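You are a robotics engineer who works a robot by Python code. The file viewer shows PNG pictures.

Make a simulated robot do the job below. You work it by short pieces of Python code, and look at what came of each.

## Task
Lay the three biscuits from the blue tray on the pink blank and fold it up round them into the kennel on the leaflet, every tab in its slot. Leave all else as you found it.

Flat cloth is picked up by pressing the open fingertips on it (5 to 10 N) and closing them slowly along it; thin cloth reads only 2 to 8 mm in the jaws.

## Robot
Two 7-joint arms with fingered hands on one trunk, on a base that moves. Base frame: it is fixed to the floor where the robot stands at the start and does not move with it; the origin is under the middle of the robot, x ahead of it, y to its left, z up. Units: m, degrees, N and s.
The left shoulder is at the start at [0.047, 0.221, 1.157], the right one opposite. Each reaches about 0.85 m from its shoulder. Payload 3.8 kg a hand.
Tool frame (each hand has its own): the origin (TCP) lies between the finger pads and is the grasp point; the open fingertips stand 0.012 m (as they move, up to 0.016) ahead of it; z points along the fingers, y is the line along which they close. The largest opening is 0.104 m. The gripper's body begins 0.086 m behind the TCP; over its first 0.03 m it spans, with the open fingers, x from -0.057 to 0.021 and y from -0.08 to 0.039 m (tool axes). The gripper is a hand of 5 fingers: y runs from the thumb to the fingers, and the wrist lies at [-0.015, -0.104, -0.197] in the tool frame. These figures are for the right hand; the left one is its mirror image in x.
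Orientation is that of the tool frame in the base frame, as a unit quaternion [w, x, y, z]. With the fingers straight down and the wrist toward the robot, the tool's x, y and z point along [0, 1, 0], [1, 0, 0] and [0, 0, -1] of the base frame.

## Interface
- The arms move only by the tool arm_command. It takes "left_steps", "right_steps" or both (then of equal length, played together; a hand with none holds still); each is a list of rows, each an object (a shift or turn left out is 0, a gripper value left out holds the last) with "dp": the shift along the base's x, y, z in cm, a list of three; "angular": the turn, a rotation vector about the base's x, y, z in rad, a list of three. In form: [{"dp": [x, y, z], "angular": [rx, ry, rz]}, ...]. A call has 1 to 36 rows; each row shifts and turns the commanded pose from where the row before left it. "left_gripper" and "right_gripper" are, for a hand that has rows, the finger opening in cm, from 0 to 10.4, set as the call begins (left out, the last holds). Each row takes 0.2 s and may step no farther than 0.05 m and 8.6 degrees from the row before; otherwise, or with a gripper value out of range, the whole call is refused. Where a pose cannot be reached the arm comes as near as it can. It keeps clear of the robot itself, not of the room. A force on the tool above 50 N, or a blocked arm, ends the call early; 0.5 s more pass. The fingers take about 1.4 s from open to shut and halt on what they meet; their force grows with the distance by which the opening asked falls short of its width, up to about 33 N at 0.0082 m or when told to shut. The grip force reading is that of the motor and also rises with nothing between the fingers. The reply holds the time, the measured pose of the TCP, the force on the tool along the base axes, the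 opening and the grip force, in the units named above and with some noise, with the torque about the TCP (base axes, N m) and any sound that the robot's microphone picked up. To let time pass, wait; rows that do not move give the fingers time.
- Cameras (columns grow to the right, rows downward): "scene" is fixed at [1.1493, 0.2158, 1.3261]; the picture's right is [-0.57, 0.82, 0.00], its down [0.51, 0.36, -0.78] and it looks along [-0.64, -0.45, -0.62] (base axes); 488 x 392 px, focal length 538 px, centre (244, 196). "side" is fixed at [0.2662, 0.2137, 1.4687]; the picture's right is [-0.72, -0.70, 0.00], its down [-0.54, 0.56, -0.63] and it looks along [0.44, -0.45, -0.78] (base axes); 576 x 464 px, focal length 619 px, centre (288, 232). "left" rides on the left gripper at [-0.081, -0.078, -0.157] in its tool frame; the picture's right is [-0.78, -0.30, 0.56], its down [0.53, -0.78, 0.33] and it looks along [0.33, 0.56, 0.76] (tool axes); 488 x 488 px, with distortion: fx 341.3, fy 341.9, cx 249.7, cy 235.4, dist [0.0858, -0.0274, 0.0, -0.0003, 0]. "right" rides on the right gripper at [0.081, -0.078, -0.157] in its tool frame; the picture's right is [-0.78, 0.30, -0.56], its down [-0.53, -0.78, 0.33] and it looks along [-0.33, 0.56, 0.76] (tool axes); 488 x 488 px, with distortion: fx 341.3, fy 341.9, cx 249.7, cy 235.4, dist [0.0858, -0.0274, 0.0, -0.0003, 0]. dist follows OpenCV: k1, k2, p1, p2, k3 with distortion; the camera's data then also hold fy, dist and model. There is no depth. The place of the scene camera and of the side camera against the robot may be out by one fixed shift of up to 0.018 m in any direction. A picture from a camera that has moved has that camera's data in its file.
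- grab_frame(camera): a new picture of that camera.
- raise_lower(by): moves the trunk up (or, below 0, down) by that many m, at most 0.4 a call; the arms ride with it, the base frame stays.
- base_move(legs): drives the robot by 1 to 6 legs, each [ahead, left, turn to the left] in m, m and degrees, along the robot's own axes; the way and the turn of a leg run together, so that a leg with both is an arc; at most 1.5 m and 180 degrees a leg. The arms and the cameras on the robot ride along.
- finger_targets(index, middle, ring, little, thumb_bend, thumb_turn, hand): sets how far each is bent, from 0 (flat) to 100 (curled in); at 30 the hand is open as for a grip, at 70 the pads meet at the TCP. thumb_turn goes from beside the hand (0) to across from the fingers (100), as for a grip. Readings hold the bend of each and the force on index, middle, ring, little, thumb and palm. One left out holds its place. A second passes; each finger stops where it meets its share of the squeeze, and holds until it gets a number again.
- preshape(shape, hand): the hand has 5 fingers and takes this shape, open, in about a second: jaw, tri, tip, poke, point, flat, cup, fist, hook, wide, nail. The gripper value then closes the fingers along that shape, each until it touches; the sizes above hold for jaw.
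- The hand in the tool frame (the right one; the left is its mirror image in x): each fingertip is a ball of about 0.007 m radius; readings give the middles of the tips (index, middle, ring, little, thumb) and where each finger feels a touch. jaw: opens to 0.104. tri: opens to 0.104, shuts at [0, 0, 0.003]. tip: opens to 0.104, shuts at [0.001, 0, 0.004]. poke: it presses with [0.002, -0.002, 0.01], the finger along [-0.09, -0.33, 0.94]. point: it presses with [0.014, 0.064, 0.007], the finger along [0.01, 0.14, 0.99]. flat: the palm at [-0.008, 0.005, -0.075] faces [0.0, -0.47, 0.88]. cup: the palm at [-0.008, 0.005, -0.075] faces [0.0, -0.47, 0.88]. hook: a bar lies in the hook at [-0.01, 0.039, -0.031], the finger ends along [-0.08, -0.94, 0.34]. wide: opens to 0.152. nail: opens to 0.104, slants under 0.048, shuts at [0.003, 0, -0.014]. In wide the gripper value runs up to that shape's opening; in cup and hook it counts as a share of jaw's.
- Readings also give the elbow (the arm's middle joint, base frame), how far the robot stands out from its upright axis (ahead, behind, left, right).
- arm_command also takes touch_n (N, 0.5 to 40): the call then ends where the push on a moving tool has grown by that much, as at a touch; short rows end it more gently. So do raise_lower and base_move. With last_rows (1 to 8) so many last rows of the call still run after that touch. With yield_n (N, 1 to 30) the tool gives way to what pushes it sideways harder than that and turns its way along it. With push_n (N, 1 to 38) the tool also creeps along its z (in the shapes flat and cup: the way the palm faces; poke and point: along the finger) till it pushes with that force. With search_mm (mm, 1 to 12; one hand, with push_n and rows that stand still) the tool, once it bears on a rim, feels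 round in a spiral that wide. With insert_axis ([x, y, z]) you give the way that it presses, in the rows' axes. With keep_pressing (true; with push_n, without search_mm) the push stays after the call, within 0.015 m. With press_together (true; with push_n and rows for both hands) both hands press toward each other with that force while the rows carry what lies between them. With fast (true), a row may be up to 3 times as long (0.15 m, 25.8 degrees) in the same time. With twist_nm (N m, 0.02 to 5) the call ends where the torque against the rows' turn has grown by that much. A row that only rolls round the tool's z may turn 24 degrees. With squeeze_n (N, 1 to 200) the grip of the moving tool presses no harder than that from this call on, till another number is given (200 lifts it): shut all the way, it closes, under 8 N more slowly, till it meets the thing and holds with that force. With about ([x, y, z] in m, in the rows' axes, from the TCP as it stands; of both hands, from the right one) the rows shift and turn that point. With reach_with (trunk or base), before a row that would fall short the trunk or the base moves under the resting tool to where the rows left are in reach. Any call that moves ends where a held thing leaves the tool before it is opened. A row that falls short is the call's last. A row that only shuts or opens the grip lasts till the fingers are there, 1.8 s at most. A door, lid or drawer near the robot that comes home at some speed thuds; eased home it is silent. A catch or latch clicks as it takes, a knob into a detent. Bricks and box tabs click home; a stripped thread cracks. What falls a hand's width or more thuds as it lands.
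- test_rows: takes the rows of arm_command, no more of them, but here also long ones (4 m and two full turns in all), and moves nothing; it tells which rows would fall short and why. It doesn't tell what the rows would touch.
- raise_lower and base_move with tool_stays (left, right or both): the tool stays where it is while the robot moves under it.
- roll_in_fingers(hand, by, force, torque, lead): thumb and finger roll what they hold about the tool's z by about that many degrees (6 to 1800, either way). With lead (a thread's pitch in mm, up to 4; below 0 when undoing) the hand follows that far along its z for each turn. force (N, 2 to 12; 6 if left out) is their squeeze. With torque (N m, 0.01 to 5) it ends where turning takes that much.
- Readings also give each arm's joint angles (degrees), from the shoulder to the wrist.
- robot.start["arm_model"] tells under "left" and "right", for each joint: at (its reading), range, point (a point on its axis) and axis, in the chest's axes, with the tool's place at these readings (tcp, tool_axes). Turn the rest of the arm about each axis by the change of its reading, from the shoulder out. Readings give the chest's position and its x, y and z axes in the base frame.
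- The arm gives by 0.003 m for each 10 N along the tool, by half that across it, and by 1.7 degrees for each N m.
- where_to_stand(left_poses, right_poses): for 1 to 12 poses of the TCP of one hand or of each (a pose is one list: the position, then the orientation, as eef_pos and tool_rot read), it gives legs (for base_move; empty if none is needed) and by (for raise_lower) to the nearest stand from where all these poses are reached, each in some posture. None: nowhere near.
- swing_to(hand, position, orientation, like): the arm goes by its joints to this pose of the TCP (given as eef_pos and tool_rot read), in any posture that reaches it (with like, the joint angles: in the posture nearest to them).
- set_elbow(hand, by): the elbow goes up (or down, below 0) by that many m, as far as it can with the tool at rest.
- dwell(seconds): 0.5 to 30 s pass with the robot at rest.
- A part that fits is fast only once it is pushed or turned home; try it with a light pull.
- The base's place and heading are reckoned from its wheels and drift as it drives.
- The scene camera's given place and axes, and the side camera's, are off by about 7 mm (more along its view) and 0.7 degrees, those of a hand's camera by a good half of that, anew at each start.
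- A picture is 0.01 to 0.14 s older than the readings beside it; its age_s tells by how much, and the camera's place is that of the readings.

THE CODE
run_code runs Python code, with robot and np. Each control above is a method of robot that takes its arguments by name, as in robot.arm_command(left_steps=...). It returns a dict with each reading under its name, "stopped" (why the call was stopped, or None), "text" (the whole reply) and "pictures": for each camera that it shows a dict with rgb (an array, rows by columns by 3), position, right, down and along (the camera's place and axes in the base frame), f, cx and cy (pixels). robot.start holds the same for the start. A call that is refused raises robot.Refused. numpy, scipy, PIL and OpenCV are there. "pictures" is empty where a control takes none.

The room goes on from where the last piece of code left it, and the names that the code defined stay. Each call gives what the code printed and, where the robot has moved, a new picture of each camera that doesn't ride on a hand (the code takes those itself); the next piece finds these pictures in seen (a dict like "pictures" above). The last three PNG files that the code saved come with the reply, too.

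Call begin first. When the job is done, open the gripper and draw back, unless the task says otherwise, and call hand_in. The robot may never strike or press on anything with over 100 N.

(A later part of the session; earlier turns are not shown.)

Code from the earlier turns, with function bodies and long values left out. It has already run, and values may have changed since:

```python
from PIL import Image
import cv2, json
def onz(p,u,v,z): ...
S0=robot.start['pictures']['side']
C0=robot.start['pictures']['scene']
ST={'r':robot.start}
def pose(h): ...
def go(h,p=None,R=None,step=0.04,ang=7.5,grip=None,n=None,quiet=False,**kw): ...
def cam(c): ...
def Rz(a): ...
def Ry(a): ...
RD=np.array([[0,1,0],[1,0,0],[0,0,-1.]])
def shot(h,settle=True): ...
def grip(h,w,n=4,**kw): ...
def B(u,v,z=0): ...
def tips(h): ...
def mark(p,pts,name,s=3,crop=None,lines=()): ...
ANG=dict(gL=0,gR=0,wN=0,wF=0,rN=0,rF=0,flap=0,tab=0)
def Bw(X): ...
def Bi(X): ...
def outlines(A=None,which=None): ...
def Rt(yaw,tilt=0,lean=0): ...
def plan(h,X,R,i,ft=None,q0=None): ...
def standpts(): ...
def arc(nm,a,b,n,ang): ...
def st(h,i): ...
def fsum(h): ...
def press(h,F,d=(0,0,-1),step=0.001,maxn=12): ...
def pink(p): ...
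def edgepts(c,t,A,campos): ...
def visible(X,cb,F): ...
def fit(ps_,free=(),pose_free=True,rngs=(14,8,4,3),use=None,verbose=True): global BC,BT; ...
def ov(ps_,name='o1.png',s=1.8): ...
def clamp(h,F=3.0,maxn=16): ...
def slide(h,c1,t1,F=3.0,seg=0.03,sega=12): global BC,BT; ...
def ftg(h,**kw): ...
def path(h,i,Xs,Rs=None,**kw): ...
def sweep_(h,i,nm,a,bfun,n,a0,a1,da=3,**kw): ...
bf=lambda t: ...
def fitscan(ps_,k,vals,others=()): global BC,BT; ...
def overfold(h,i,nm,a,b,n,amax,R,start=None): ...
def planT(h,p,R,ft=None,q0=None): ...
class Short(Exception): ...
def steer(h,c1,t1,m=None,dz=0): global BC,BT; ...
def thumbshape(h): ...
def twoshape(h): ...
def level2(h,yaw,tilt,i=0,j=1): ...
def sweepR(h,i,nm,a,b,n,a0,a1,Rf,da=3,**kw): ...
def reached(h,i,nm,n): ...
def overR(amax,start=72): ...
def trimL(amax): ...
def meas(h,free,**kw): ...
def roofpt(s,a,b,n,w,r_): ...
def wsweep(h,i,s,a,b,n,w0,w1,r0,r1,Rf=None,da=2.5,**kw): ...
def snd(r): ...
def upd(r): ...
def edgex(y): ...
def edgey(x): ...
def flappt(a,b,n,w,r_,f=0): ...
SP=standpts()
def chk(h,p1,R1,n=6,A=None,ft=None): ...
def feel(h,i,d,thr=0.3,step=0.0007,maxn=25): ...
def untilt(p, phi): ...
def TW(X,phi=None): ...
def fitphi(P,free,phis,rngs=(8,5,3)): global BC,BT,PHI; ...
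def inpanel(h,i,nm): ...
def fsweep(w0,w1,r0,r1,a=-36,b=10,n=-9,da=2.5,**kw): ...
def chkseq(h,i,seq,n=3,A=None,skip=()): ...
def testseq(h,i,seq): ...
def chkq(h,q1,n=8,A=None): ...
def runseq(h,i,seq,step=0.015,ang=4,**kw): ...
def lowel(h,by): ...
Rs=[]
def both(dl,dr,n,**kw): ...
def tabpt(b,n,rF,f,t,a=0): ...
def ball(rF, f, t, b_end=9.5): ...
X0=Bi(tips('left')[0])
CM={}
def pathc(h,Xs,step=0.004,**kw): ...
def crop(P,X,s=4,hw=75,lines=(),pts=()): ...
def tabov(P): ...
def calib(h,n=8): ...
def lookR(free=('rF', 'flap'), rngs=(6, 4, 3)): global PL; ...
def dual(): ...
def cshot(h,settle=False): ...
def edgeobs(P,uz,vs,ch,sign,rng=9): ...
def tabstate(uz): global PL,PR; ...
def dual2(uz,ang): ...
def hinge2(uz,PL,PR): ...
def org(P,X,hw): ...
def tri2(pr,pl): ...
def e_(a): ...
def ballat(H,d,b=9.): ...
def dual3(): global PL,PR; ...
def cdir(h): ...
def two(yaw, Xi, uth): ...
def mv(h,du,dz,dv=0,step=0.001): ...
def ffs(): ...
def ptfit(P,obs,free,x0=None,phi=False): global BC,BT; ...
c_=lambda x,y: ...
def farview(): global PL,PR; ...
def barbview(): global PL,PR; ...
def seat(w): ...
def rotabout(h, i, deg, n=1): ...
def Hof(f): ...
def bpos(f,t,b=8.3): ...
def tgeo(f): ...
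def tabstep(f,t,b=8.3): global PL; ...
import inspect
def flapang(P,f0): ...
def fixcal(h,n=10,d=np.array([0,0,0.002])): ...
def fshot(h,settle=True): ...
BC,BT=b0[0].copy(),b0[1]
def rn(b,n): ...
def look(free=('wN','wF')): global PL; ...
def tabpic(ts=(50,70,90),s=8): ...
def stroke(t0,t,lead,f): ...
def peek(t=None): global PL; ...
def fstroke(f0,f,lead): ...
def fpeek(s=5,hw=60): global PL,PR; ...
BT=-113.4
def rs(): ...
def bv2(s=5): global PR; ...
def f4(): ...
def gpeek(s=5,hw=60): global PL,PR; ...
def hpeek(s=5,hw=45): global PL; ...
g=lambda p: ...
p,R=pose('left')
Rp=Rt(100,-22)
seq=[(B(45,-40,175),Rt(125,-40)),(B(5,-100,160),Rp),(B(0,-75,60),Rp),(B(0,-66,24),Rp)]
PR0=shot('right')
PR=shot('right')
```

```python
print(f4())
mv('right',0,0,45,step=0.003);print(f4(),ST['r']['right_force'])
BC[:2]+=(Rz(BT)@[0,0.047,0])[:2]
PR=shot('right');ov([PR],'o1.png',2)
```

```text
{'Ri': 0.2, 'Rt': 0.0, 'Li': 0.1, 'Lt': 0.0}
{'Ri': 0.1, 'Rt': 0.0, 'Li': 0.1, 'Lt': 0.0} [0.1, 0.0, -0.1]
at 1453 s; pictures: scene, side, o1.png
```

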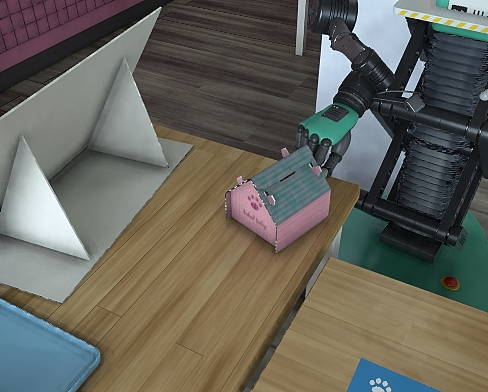

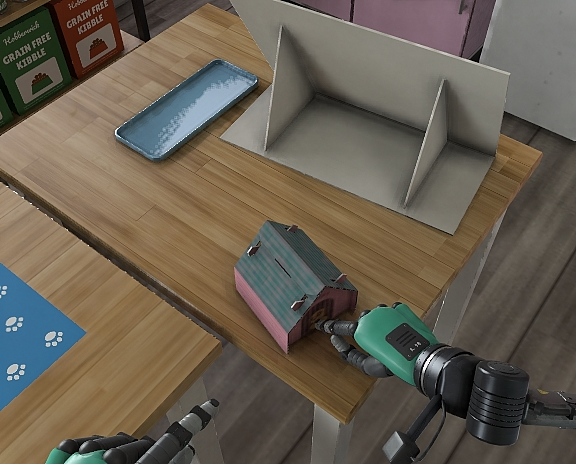

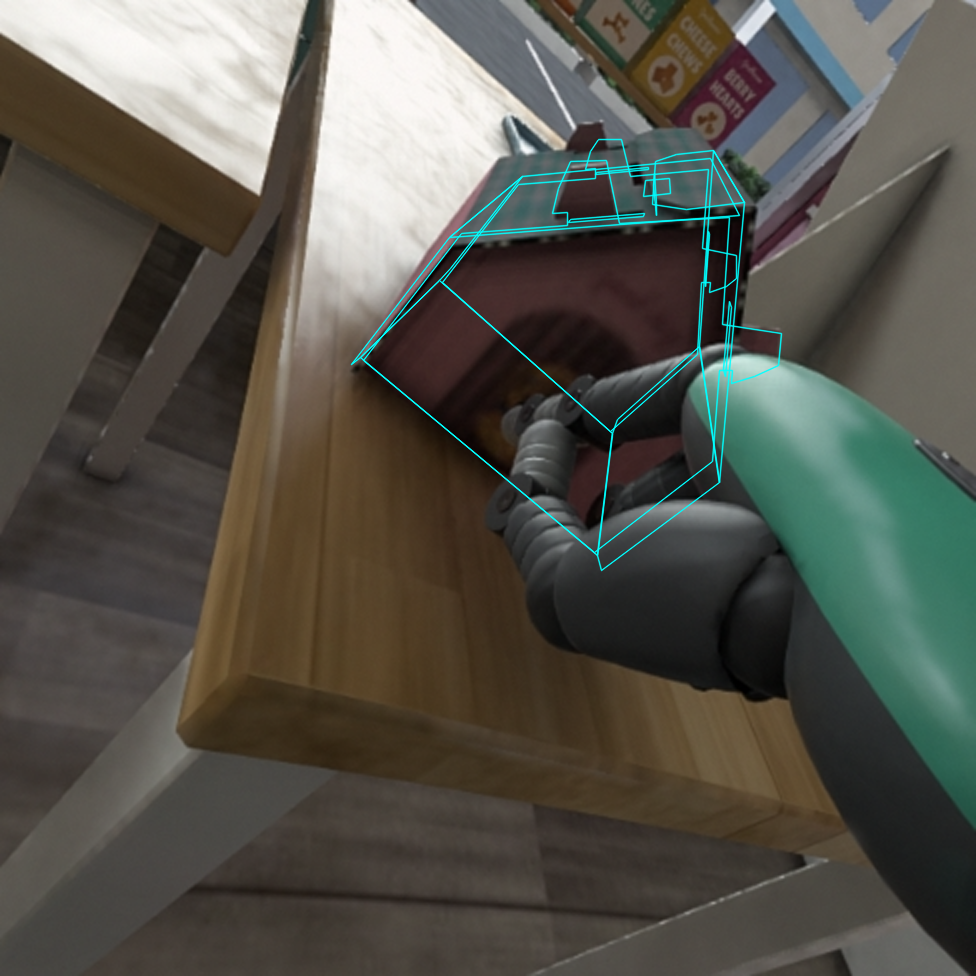

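```python
mv('right',0,0,-4,step=0.002);mv('right',-9,0,0,step=0.003)
mv('right',2,0,32,step=0.003);print(f4())
SD=cam('side');a=mark(SD,[],None,4,(180,150,420,390))
mv('right',2,0,25,step=0.003);print(f4())
mv('right',0,0,-20,step=0.004)
BC[:2]+=(Rz(BT)@[0.004,0.052,0])[:2]
PR=shot('right');Image.fromarray(np.hstack([a[:960],mark(PR,[],None,2,lines=outlines())[:960]])).save('o1.png');print(BC)
```

```text
{'Ri': 0.1, 'Rt': 0.0, 'Li': 0.1, 'Lt': 0.1}
{'Ri': 0.2, 'Rt': 0.0, 'Li': 0.0, 'Lt': 0.0}
[ 0.6157 -0.1457  0.741 ]
at 1461 s; pictures: scene, side, o1.png
```

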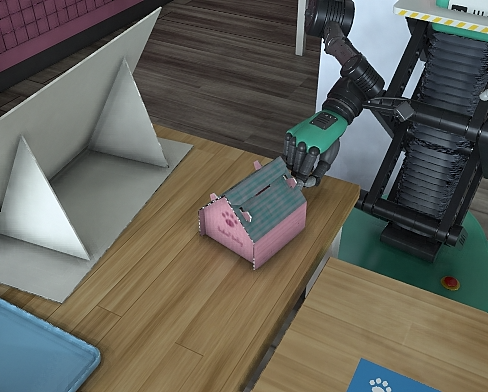

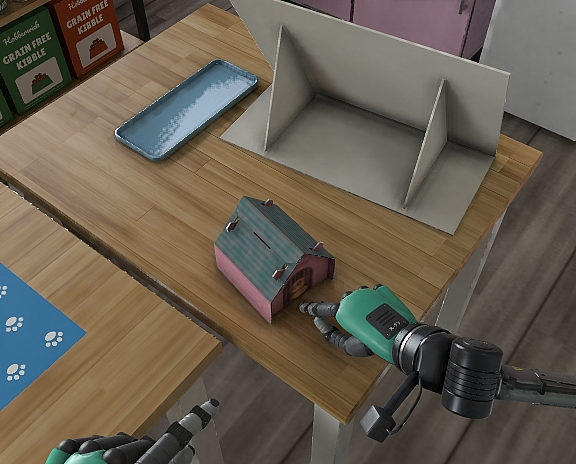

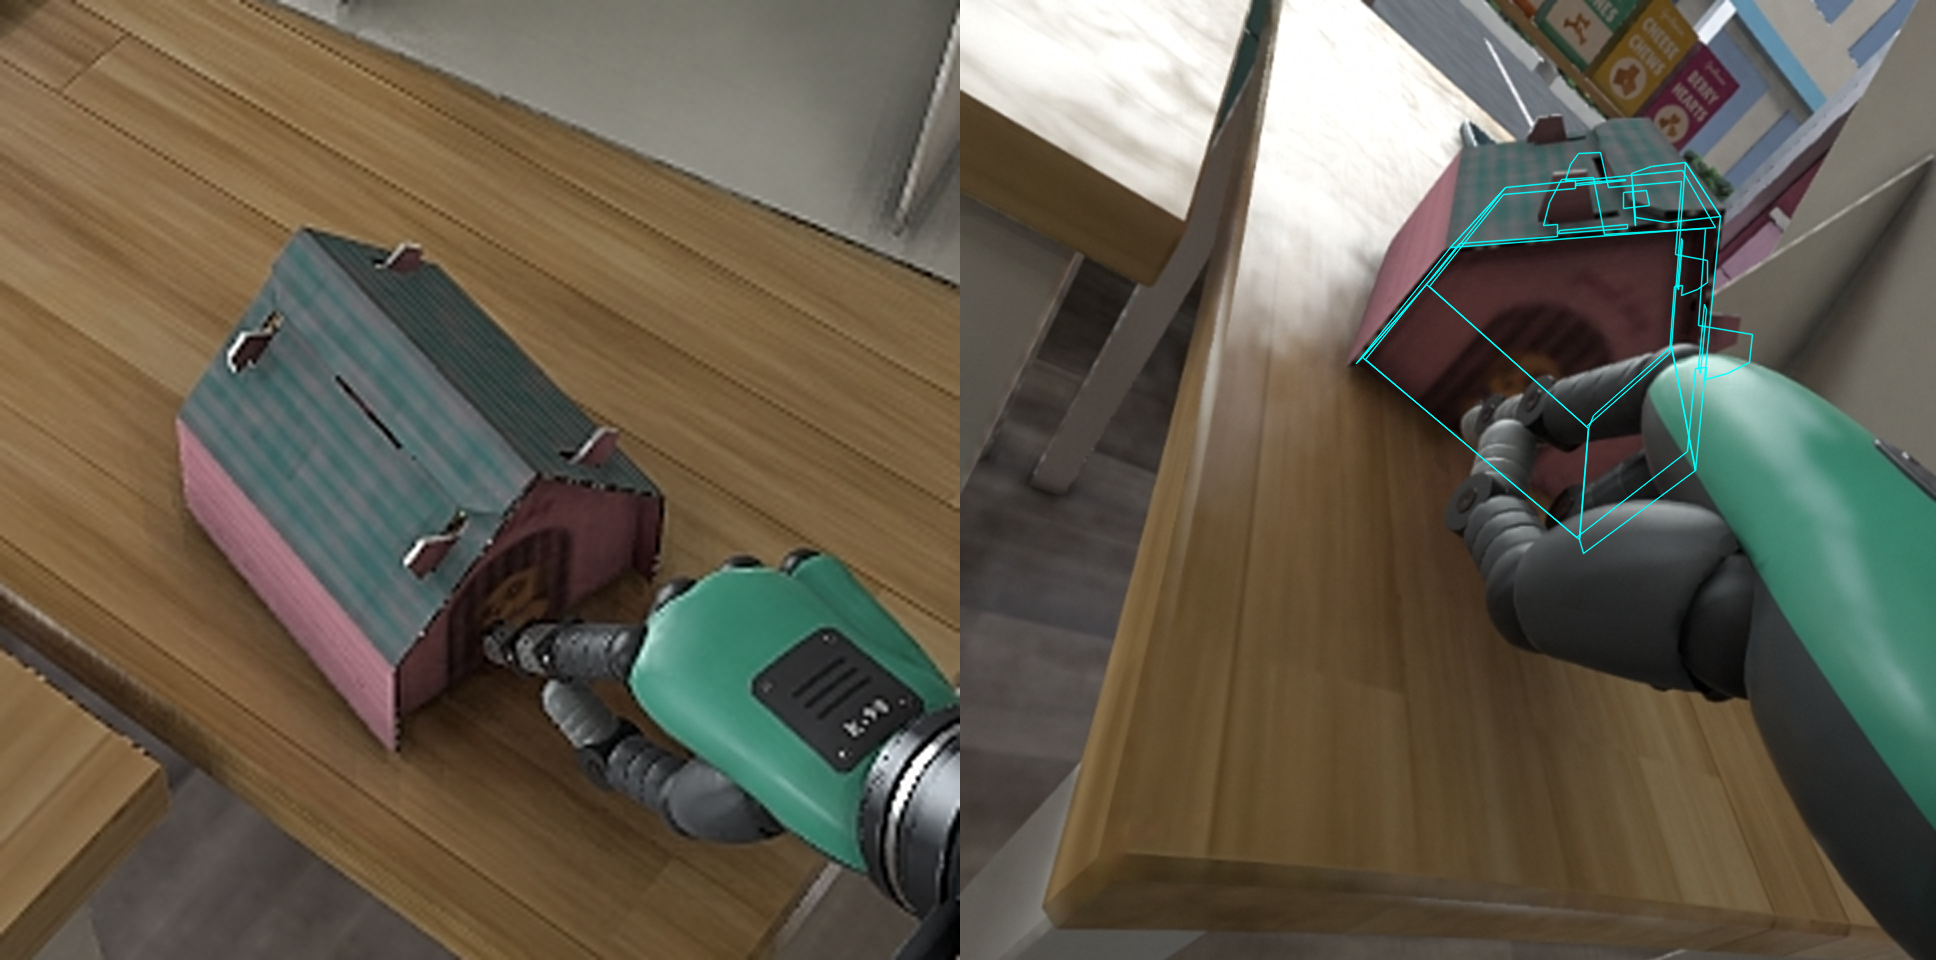

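```python
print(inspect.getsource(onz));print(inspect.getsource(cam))
BC[:2]=[0.619,-0.131];BT=-91
SD=cam('side');SC=cam('scene')
print('scene near: start',onz(C0,(528/2.5,393/2.5),0.742),'now',onz(SC,((1457-975)/2.5,361/2.5),0.742))
print('scene far: start',onz(C0,(124/2.5,781/2.5),0.742),'now',onz(SC,((1130-975)/2.5,757/2.5),0.742))
print('side near: start',onz(S0,(426.2,251.9),0.742),'now',onz(SD,(453,235),0.742))
print('side far: start',onz(S0,(211.9,132.7),0.742),'now',onz(SD,(220,137.7),0.742))
print(SP.min(0),SP.max(0))
Rs=Rz(5)@Ry(-20)@RD
X0=np.array([0.512,-0.388,0.749])
seq=[(np.array([0.48,-0.14,0.83]),Rs),(np.array([0.49,-0.33,0.83]),Rs),(X0+[0,0,0.04],Rs),(X0+[0,0,0.008],Rs)]
chkseq('right',0,seq,n=2);testseq('right',0,seq+[(X0+[0.006,0.05,0],Rs)])
```

```text
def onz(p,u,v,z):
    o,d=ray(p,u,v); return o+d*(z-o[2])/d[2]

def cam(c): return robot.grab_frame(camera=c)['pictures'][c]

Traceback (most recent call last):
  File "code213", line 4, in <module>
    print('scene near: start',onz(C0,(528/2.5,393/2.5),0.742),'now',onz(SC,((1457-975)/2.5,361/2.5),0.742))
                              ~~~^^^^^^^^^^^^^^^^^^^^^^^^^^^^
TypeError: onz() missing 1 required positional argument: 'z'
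at 1461 s; pictures: none, as the robot has not moved
```

```python
oz=lambda p,uv:onz(p,uv[0],uv[1],0.742)[:2].round(4)
print('scene near: start',oz(C0,(528/2.5,393/2.5)),'now',oz(SC,((1457-975)/2.5,361/2.5)))
print('scene far: start',oz(C0,(124/2.5,781/2.5)),'now',oz(SC,((1130-975)/2.5,757/2.5)))
print('side near: start',oz(S0,(426.2,251.9)),'now',oz(SD,(453,235)))
print('side far: start',oz(S0,(211.9,132.7)),'now',oz(SD,(220,137.7)))
print(SP.min(0),SP.max(0))
Rs=Rz(5)@Ry(-20)@RD
X0=np.array([0.512,-0.388,0.749])
seq=[(np.array([0.48,-0.14,0.83]),Rs),(np.array([0.49,-0.33,0.83]),Rs),(X0+[0,0,0.04],Rs),(X0+[0,0,0.008],Rs)]
chkseq('right',0,seq,n=2);testseq('right',0,seq+[(X0+[0.006,0.05,0],Rs)])
```

```text
scene near: start [ 0.4872 -0.3217] now [ 0.4726 -0.3788]
scene far: start [ 0.9104 -0.2747] now [ 0.8894 -0.2742]
side near: start [ 0.5054 -0.3243] now [ 0.4956 -0.3787]
side far: start [ 0.928  -0.2764] now [ 0.9083 -0.2778]
[ 0.4901 -0.5586  0.741 ] [ 0.9217 -0.3004  1.0047]
0.5 e 0.0 box (0.048, 'index') stand (0.206, 'littlep') other (0.186, 'cam', 'index') tab (0.051, 'index') [  5.  25. -34. 119. -22. -60.  50.]
1.0 e 0.0 box (0.07, 'index') stand (0.213, 'littlep') other (0.226, 'cam', 'index') tab (0.084, 'index') [  1.  36. -30. 130. -11. -59.  46.]
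0.5 e 0.0 box (0.086, 'index') stand (0.143, 'littlep') other (0.303, 'cam', 'index') tab (0.084, 'index') [ -9.  52. -14. 130.   3. -47.  48.]
1.0 e 0.0 box (0.155, 'index') stand (0.078, 'knuck') other (0.388, 'cam', 'index') tab (0.084, 'index') [-25.  63.   5. 124.  16. -31.  47.]
0.5 e 0.0 box (0.175, 'index') stand (0.062, 'knuck') other (0.413, 'cam', 'index') tab (0.063, 'index') [-22.  65.   2. 117.  18. -25.  46.]
1.0 e 0.0 box (0.2, 'index') stand (0.047, 'knuck') other (0.44, 'cam', 'index') tab (0.043, 'index') [-18.  66.  -2. 109.  20. -19.  45.]
0.5 e 0.0 box (0.2, 'index') stand (0.053, 'knuck') other (0.443, 'cam', 'index') tab (0.027, 'index') [-16.  64.  -5. 107.  19. -18.  44.]
1.0 e 0.0 box (0.2, 'index') stand (0.054, 'index') other (0.447, 'cam', 'index') tab (0.011, 'index') [-14.  62.  -8. 104.  18. -17.  42.]
13 every row is in reach
right fingertips at the last pose, as now bent (base frame): [[0.519, -0.339, 0.748], [0.439, -0.369, 0.782], [0.436, -0.384, 0.786], [0.436, -0.396, 0.791], [0.483, -0.337, 0.767]]
at 1461 s; pictures: scene, side
```

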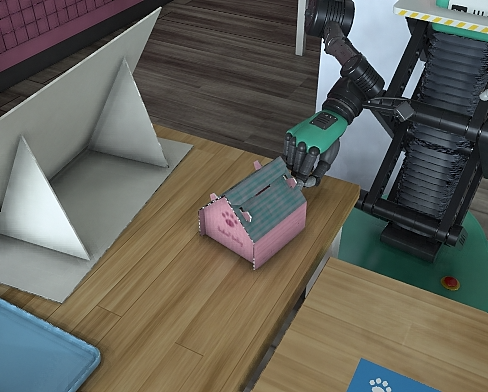

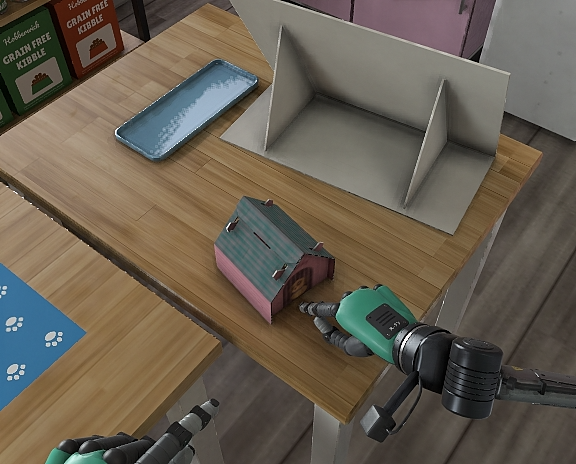

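```python
X0=np.array([0.512,-0.394,0.749])
seq=[(np.array([0.49,-0.125,0.79]),pose('right')[1]),(np.array([0.48,-0.16,0.83]),Rs),(np.array([0.49,-0.33,0.83]),Rs),(X0+[0,0,0.04],Rs),(X0+[0,0,0.012],Rs)]
runseq('right',0,seq,step=0.012,ang=3.5)
PR=shot('right');print(tips('right')[0],f4())
SD=cam('side')
Image.fromarray(np.hstack([mark(PR,[np.r_[tips('right')[0][:2],0.742],np.array([0.485,-0.367,0.742])],None,2)[:960],mark(SD,[],None,4,(330,90,570,330))])).save('o1.png')
```

```text
right [ 264.3 -102.2   21. ] [-14.5, 64.4, -7.8, 104.4, 16.2, -15.4, 46.0] [0.0005, -0.5052, 1.0296]
[ 0.5122 -0.3935  0.7619] {'Ri': 0.0, 'Rt': 0.0, 'Li': 0.0, 'Lt': 0.0}
at 1471 s; pictures: scene, side, o1.png
```

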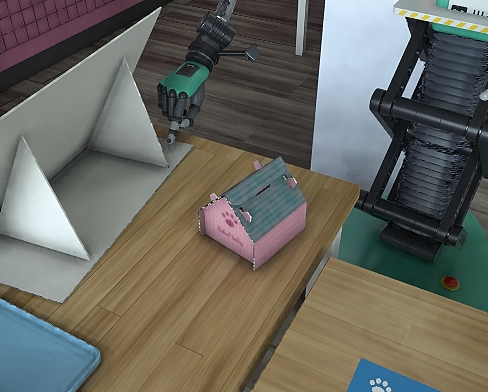

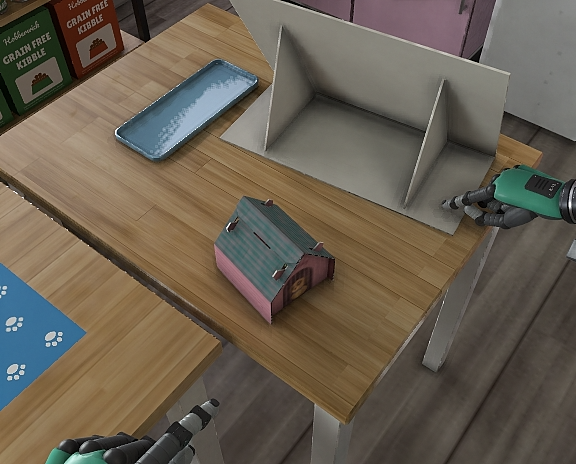

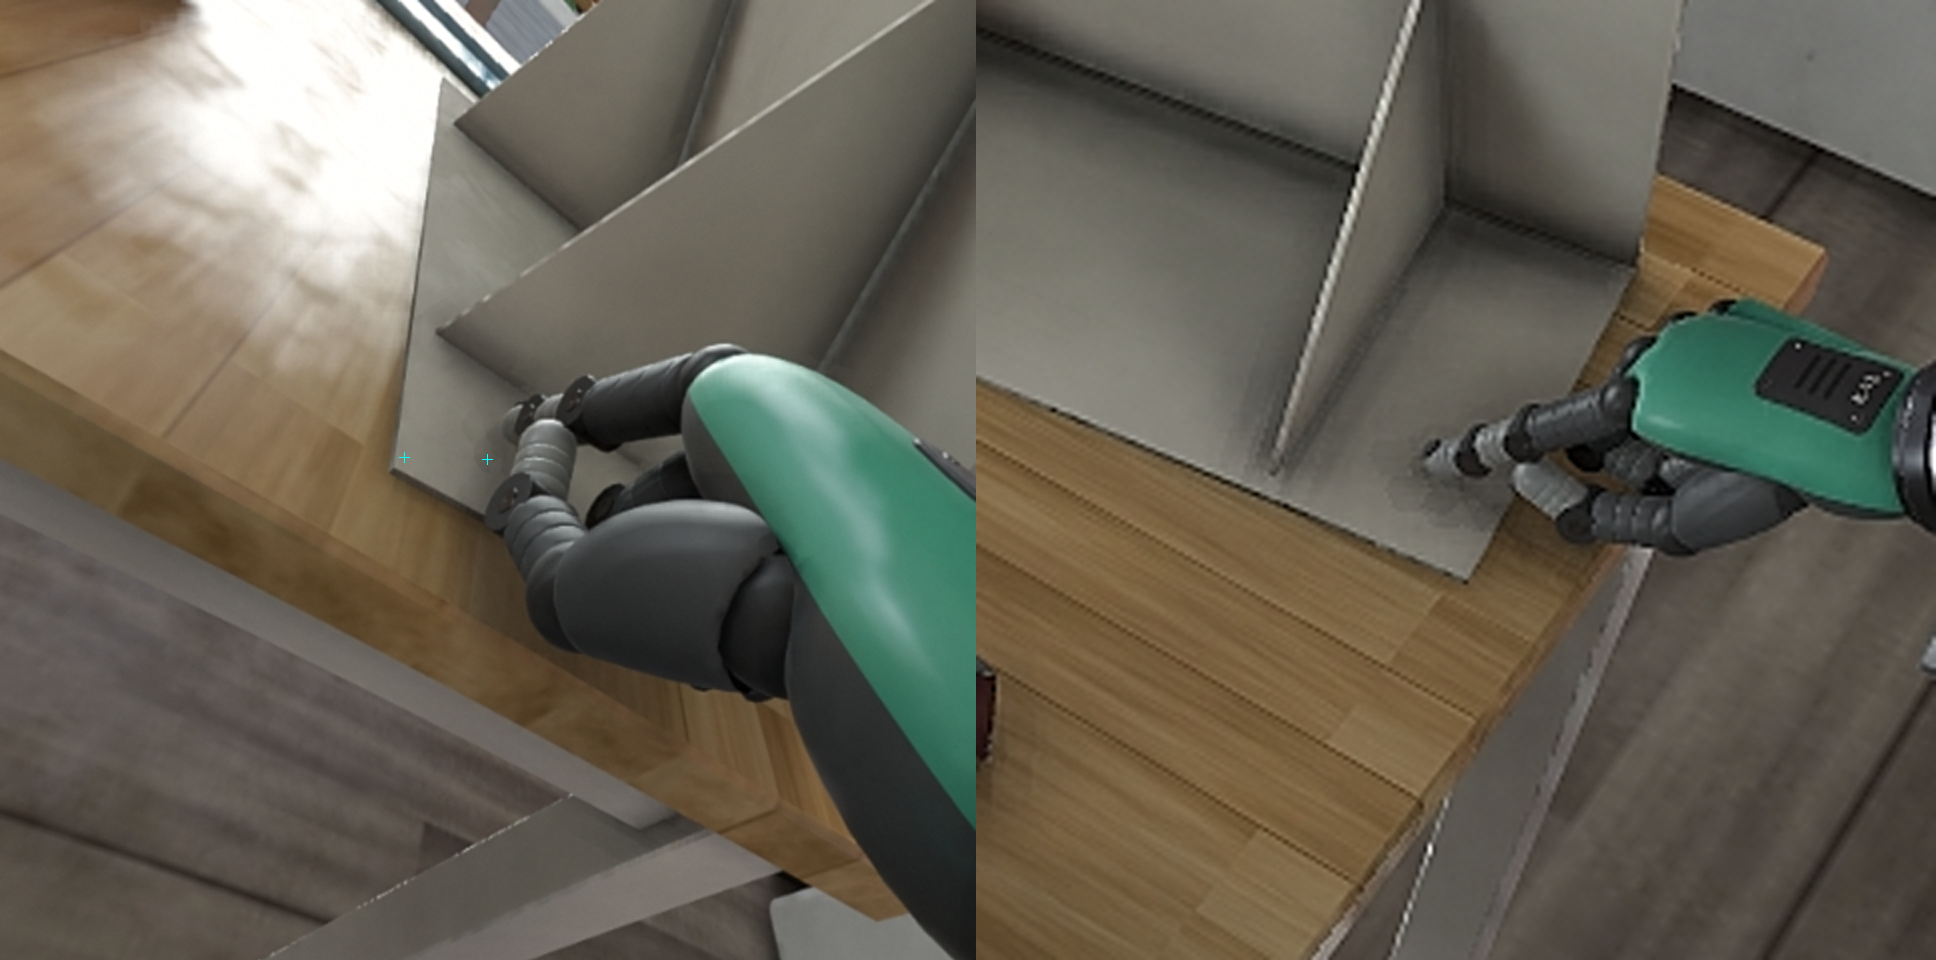

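```python
CM['right']=tips('right')[0]
mv('right',0,-8,step=0.002)
for k in range(14):
    mv('right',0,-1.2,step=0.0006)
    if f4()['Ri']>6: break
print(tips('right')[0],f4(),ST['r']['right_force'])
def standview():
    SD=cam('side');SC=cam('scene')
    a=mark(SD,[],None,2.6,(180,0,560,280));b=mark(SC,[],None,2.2,(0,0,300,331))
    for im,pts,s,o in((a,[(426.2,251.9),(211.9,132.7),(481.5,91.5)],2.6,(180,0)),(b,[(211.2,157.2),(49.6,312.4),(183,14.5)],2.2,(0,0))):
        for q in pts: cv2.drawMarker(im,tuple(int(t) for t in (np.array(q)-o)*s),(255,0,0),cv2.MARKER_CROSS,12,1)
    Image.fromarray(np.hstack([a[:728],b[:728]])).save('o1.png');return SD,SC
if f4()['Ri']>4:
    pathc('right',[CM['right']+[0.007,0.027,0]],step=0.002);print(tips('right')[0],f4(),ST['r']['right_force'])
SD,SC=standview()
```

```text
[ 0.5157 -0.3918  0.7488] {'Ri': 7.5, 'Rt': 0.0, 'Li': 0.0, 'Lt': 0.1} [-0.3, -0.3, 6.9]
[ 0.5223 -0.3691  0.7476] {'Ri': 9.4, 'Rt': 0.0, 'Li': 0.0, 'Lt': 0.1} [-1.7, -3.9, 9.5]
at 1485 s; pictures: scene, side, o1.png
```

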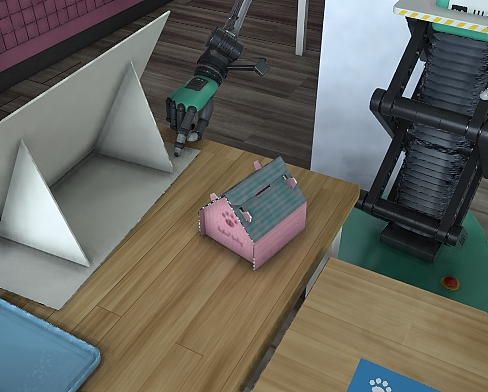

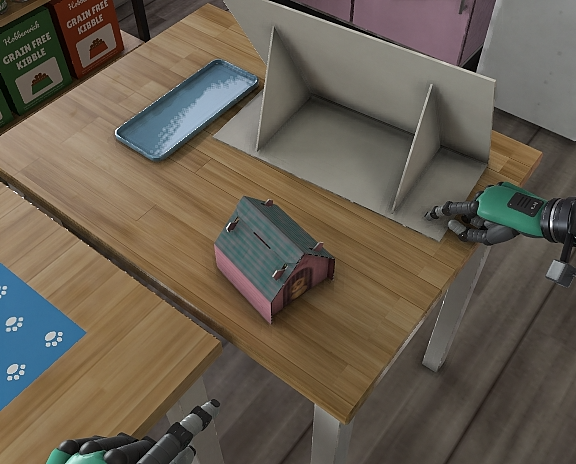

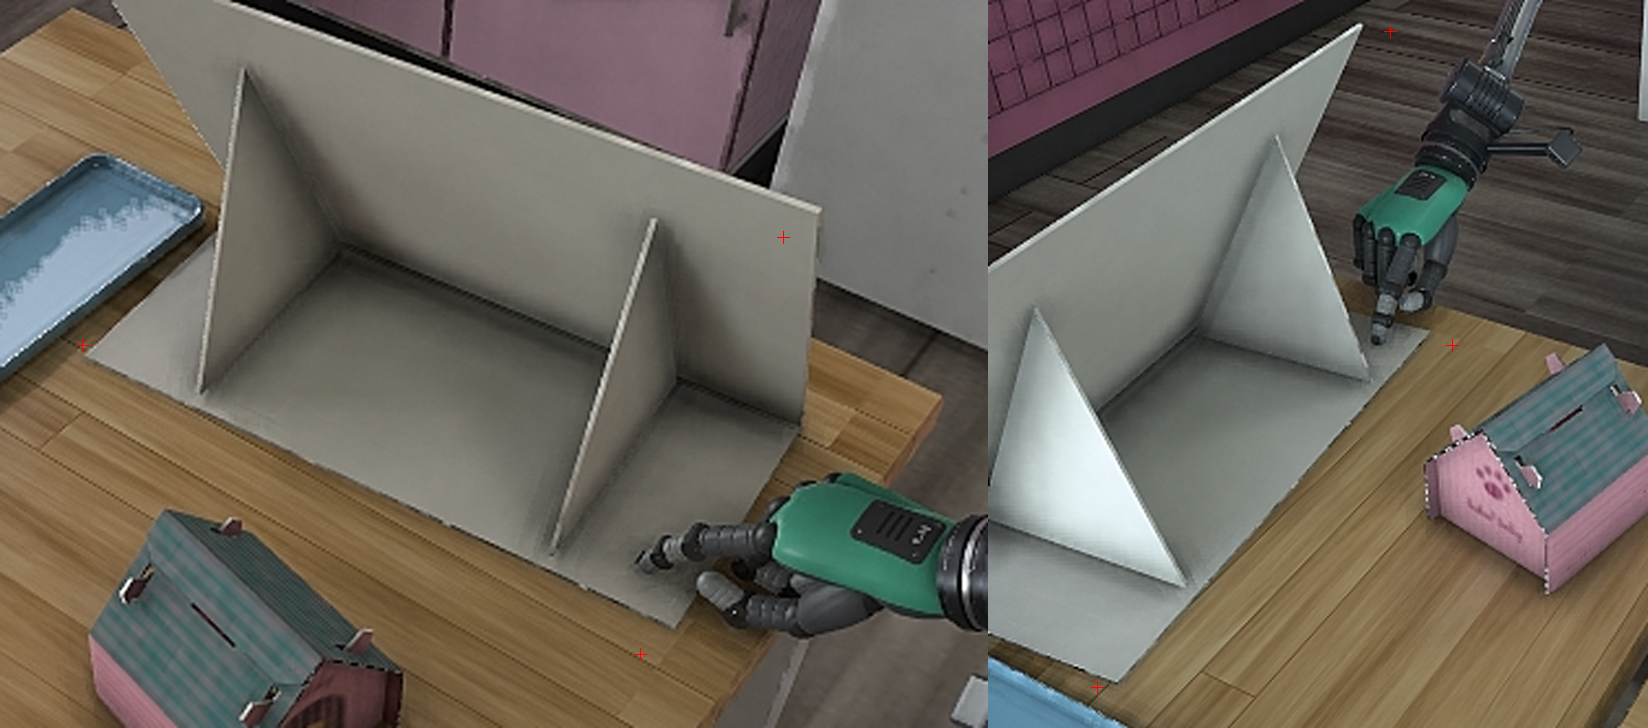

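```python
d=oz(S0,(426.2,251.9))-oz(SD,(180+676/2.6,627/2.6));print(d,oz(S0,(211.9,132.7))-oz(SD,(180+87/2.6,355/2.6)))
pathc('right',[CM['right']+[d[0],d[1],0]],step=0.002);print(tips('right')[0],f4(),ST['r']['right_force'])
SD,SC=standview()
```

```text
[0.0027 0.031 ] [ 0.0093 -0.0045]
[ 0.5251 -0.3394  0.7467] {'Ri': 9.5, 'Rt': 0.0, 'Li': 0.0, 'Lt': 0.0} [-0.8, -4.8, 9.2]
at 1489 s; pictures: scene, side, o1.png
```

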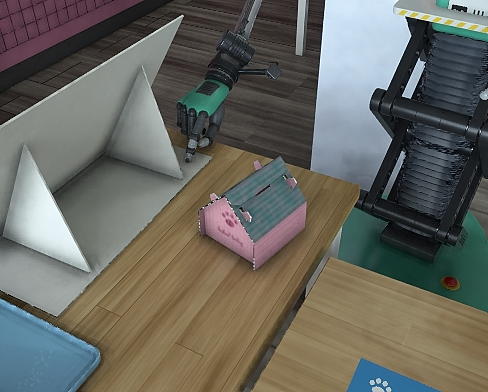

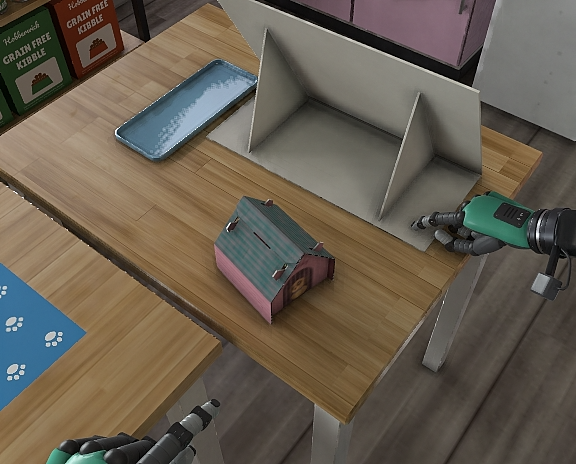

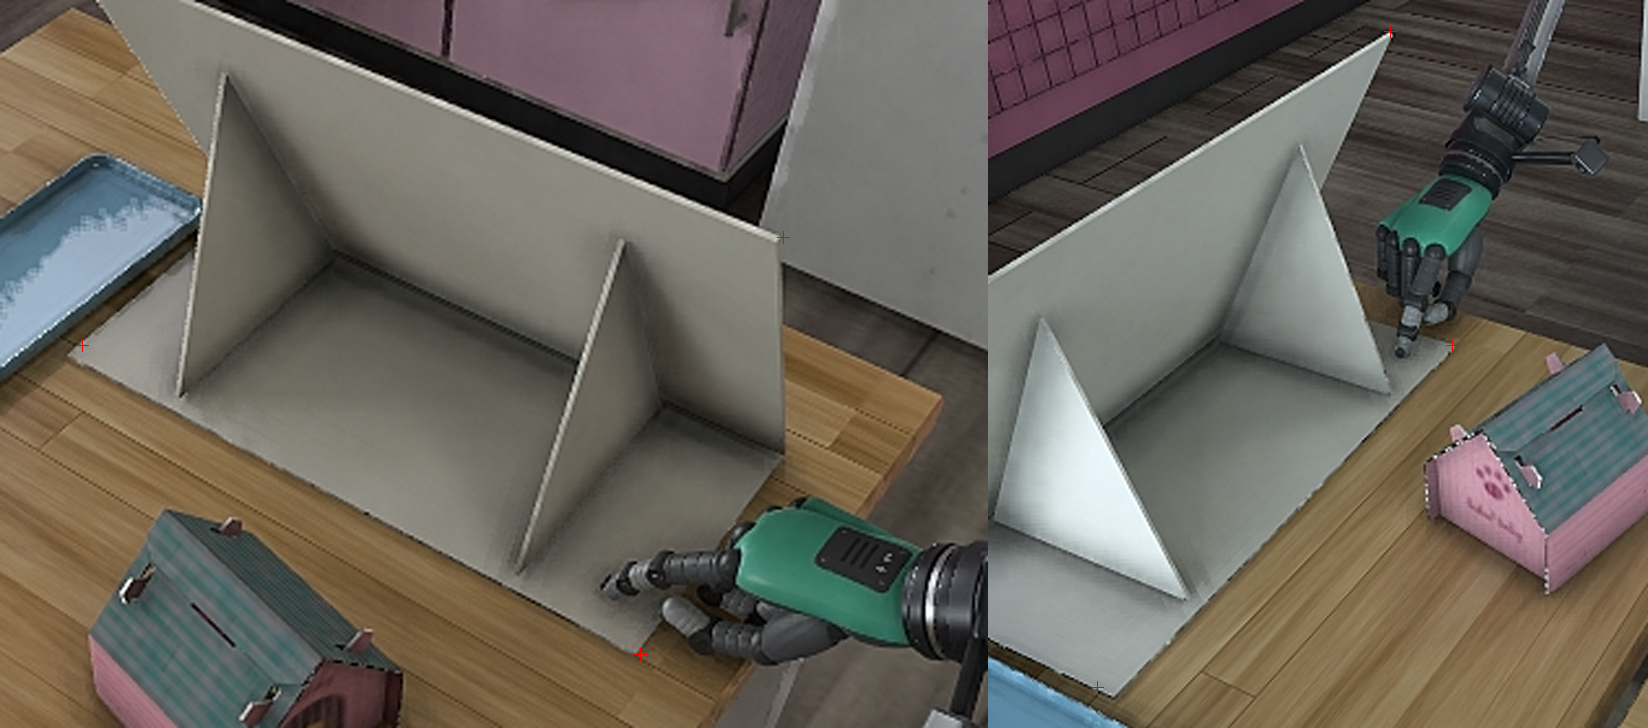

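```python
mv('right',0,10,step=0.001);mv('right',0,30,step=0.005)
runseq('right',0,[(np.array([0.47,-0.30,0.86]),Rs)],step=0.012)
SD,SC=standview()
seq=[(np.array([0.50,-0.22,0.93]),Rz(5)@Ry(-10)@RD),(np.array([0.55,-0.2,0.93]),Rz(0)@Ry(0)@RD)]
chkseq('right',0,seq,n=1);testseq('right',0,seq)
runseq('right',0,seq,step=0.015,ang=4)
PR=shot('right');Image.fromarray(mark(PR,[],None,2)).save('o2.png')
Image.fromarray(np.hstack([mark(SD,[],None,7,(205,185,345,330))[:980],mark(SC,[],None,7,(185,145,320,285))])).save('o3.png')
```

```text
right [ 170.2 -145.4  117.7] [-30.1, 62.9, 9.4, 133.0, 13.1, -37.5, 50.1] [-0.0358, -0.505, 1.0402]
1.0 e 0.0 box (0.12, 'index') stand (0.118, 'knuck') other (0.283, 'cam', 'index') tab (0.184, 'index') [ 16.  54. -16. 136.  30. -75.  40.]
1.0 e 0.0 box (0.093, 'index') stand (0.129, 'knuck') other (0.239, 'cam', 'index') tab (0.182, 'elbow') [ 40.  41. -29. 120.  32. -92.  40.]
5 every row is in reach
right fingertips at the last pose, as now bent (base frame): [[0.55, -0.201, 0.931], [0.48, -0.224, 0.988], [0.477, -0.239, 0.993], [0.478, -0.251, 0.999], [0.518, -0.196, 0.958]]
right [ 69.7 -68.3 189.5] [41.7, 42.9, -31.3, 120.2, 34.1, -91.9, 41.6] [0.1683, -0.4334, 0.9877]
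at 1500 s; pictures: scene, side, o1.png, o2.png, o3.png
```

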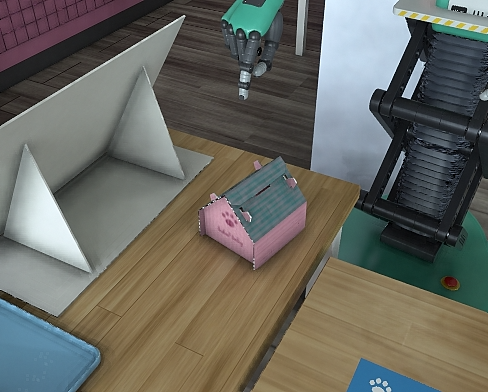

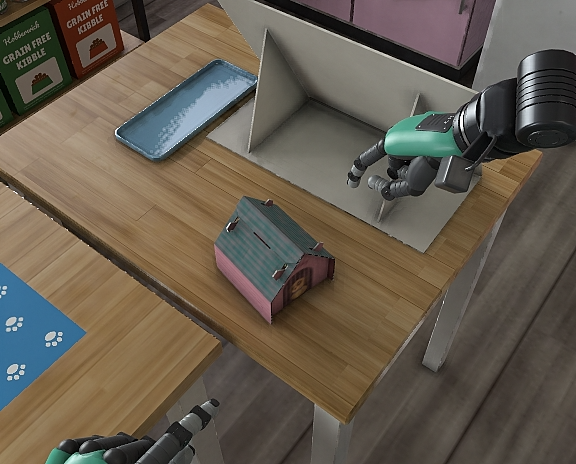

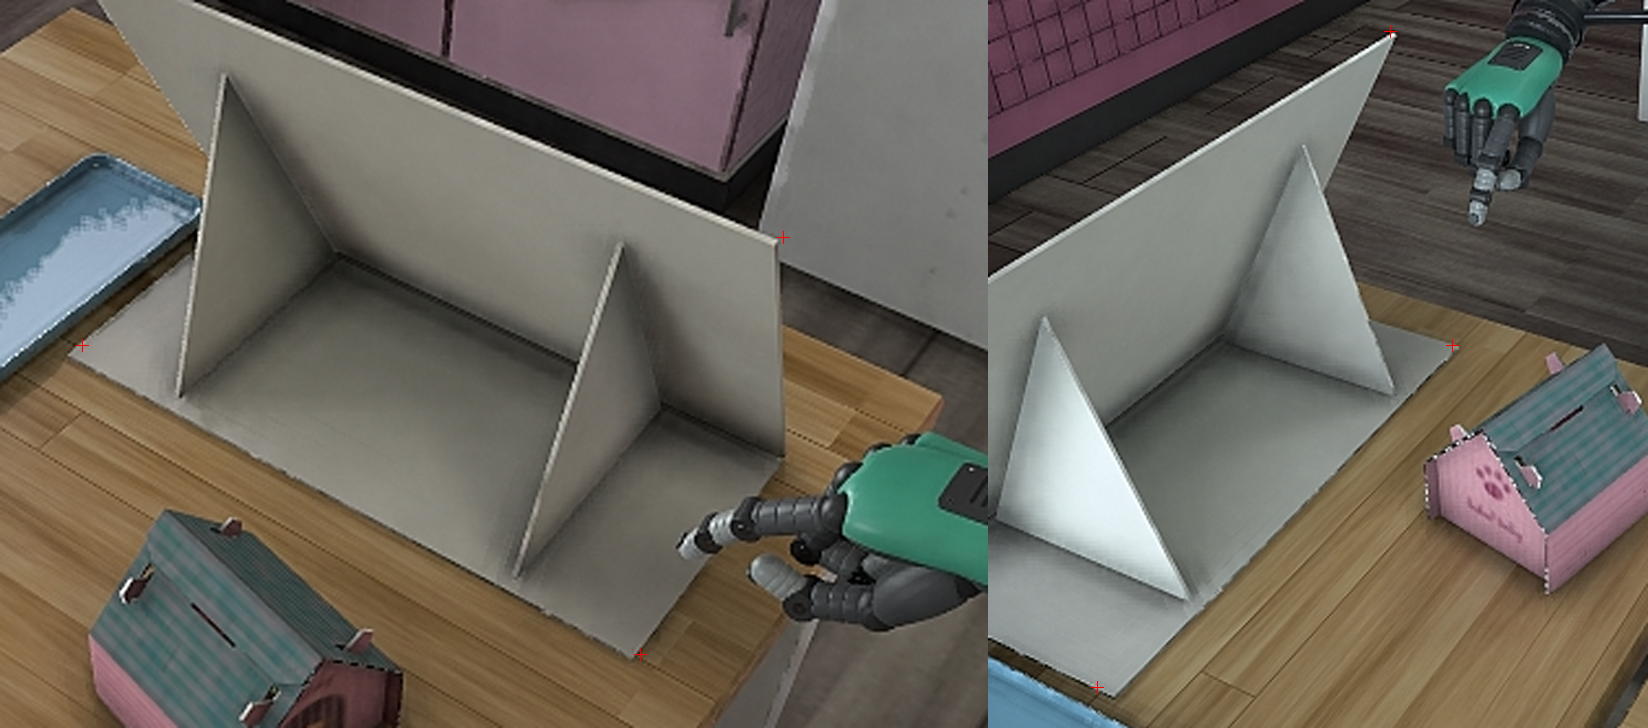

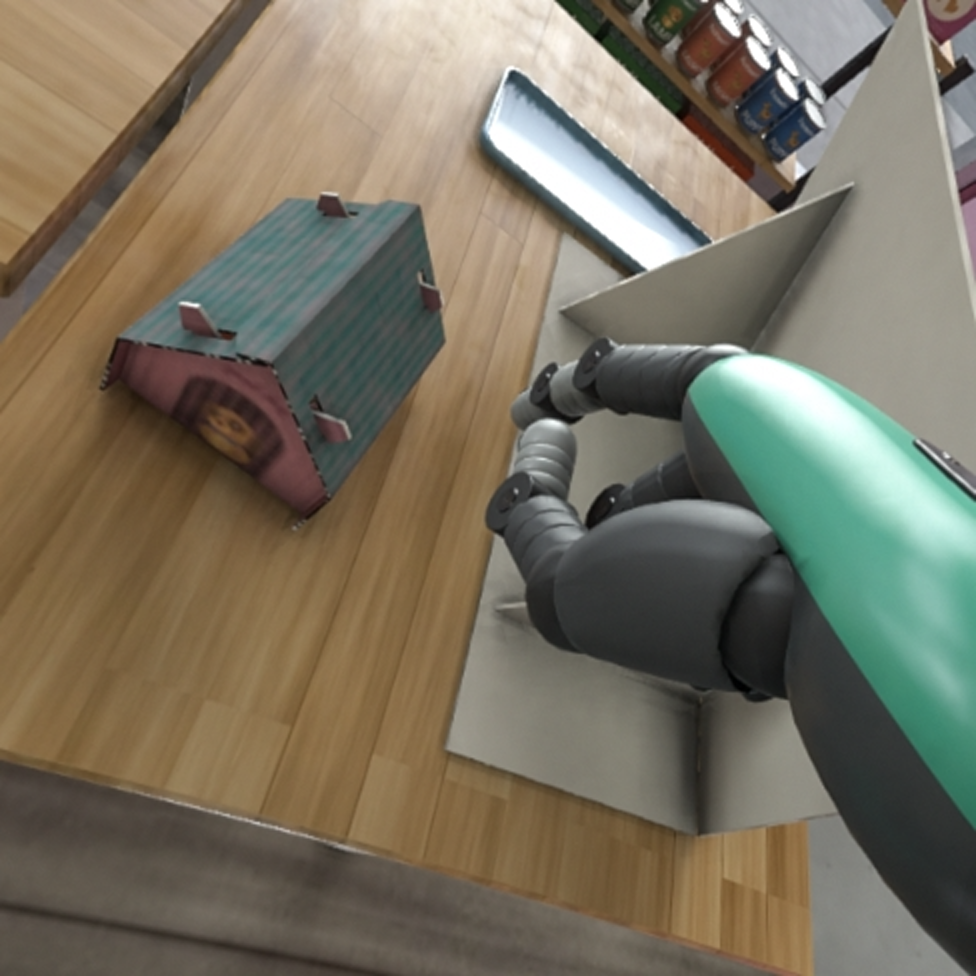

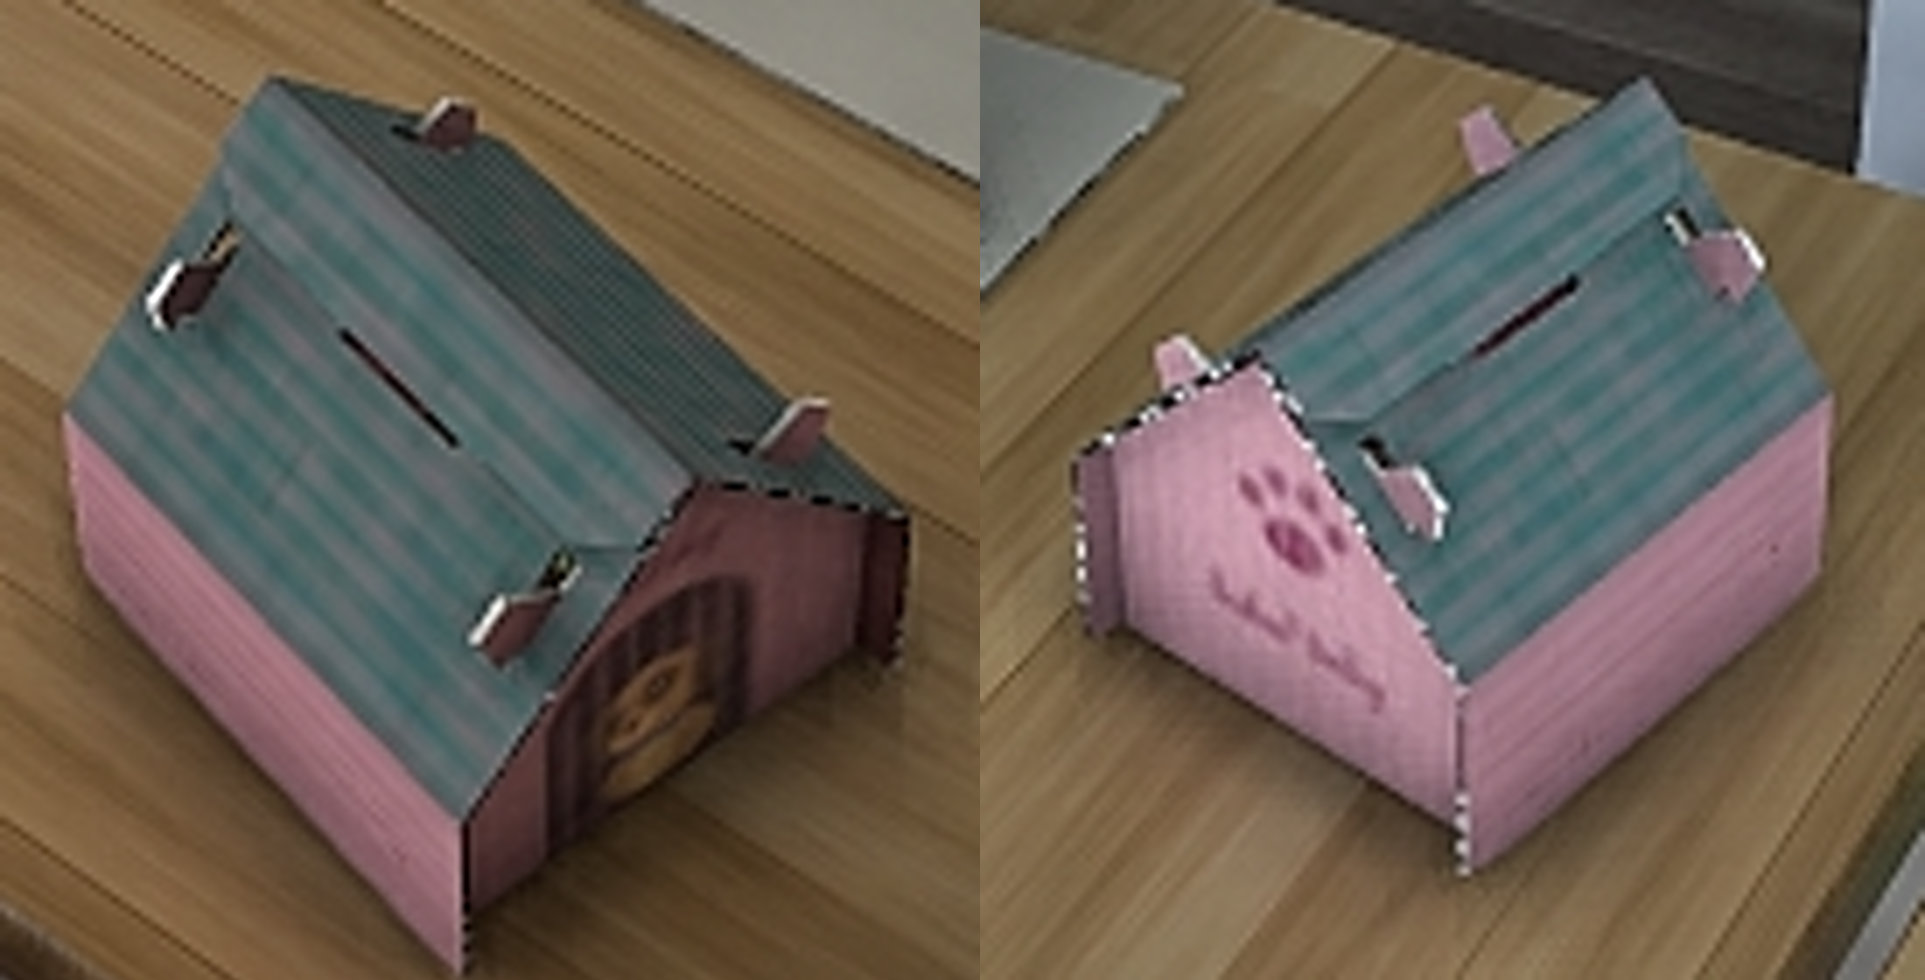

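```python
p,R=pose('right')
go('right',np.array([0.38,-0.22,0.98]),R,step=0.02,quiet=True)
p,R=pose('left');go('left',p+np.array([-0.04,0.02,0.03]),R,step=0.02,quiet=True)
for h in('right','left'):
    upd(robot.preshape(shape='jaw',hand=h));grip(h,10.4,5)
SDa=cam('side')
upd(robot.dwell(seconds=30))
SD=cam('side');SC=cam('scene');PR=shot('right');PL=shot('left',False)
print({k:ST['r'][k] for k in('left_eef_pos','right_eef_pos','left_grip_width','right_grip_width','left_finger forces','right_finger forces')})
a=np.asarray(SDa['rgb'],float)[190:330,210:340];b=np.asarray(SD['rgb'],float)[190:330,210:340];print('diff',np.abs(a-b).mean())
Image.fromarray(np.hstack([mark(SD,[],None,7,(205,185,345,330))[:980],mark(SC,[],None,7,(185,145,320,285))])).save('o1.png')
Image.fromarray(np.hstack([mark(PL,[],None,2),mark(PR,[],None,2)])).save('o2.png')
```

```text
{'left_eef_pos': [0.4126, 0.178, 0.9627], 'right_eef_pos': [0.3802, -0.2214, 0.9783], 'left_grip_width': 0.1043, 'right_grip_width': 0.1029, 'left_finger forces': [0.1, 0.1, 0.0, 0.0, 0.0, 0.0], 'right_finger forces': [0.0, 0.0, 0.0, 0.0, 0.1, 0.1]}
diff 0.7972710622710623
at 1537 s; pictures: scene, side, o1.png, o2.png
```

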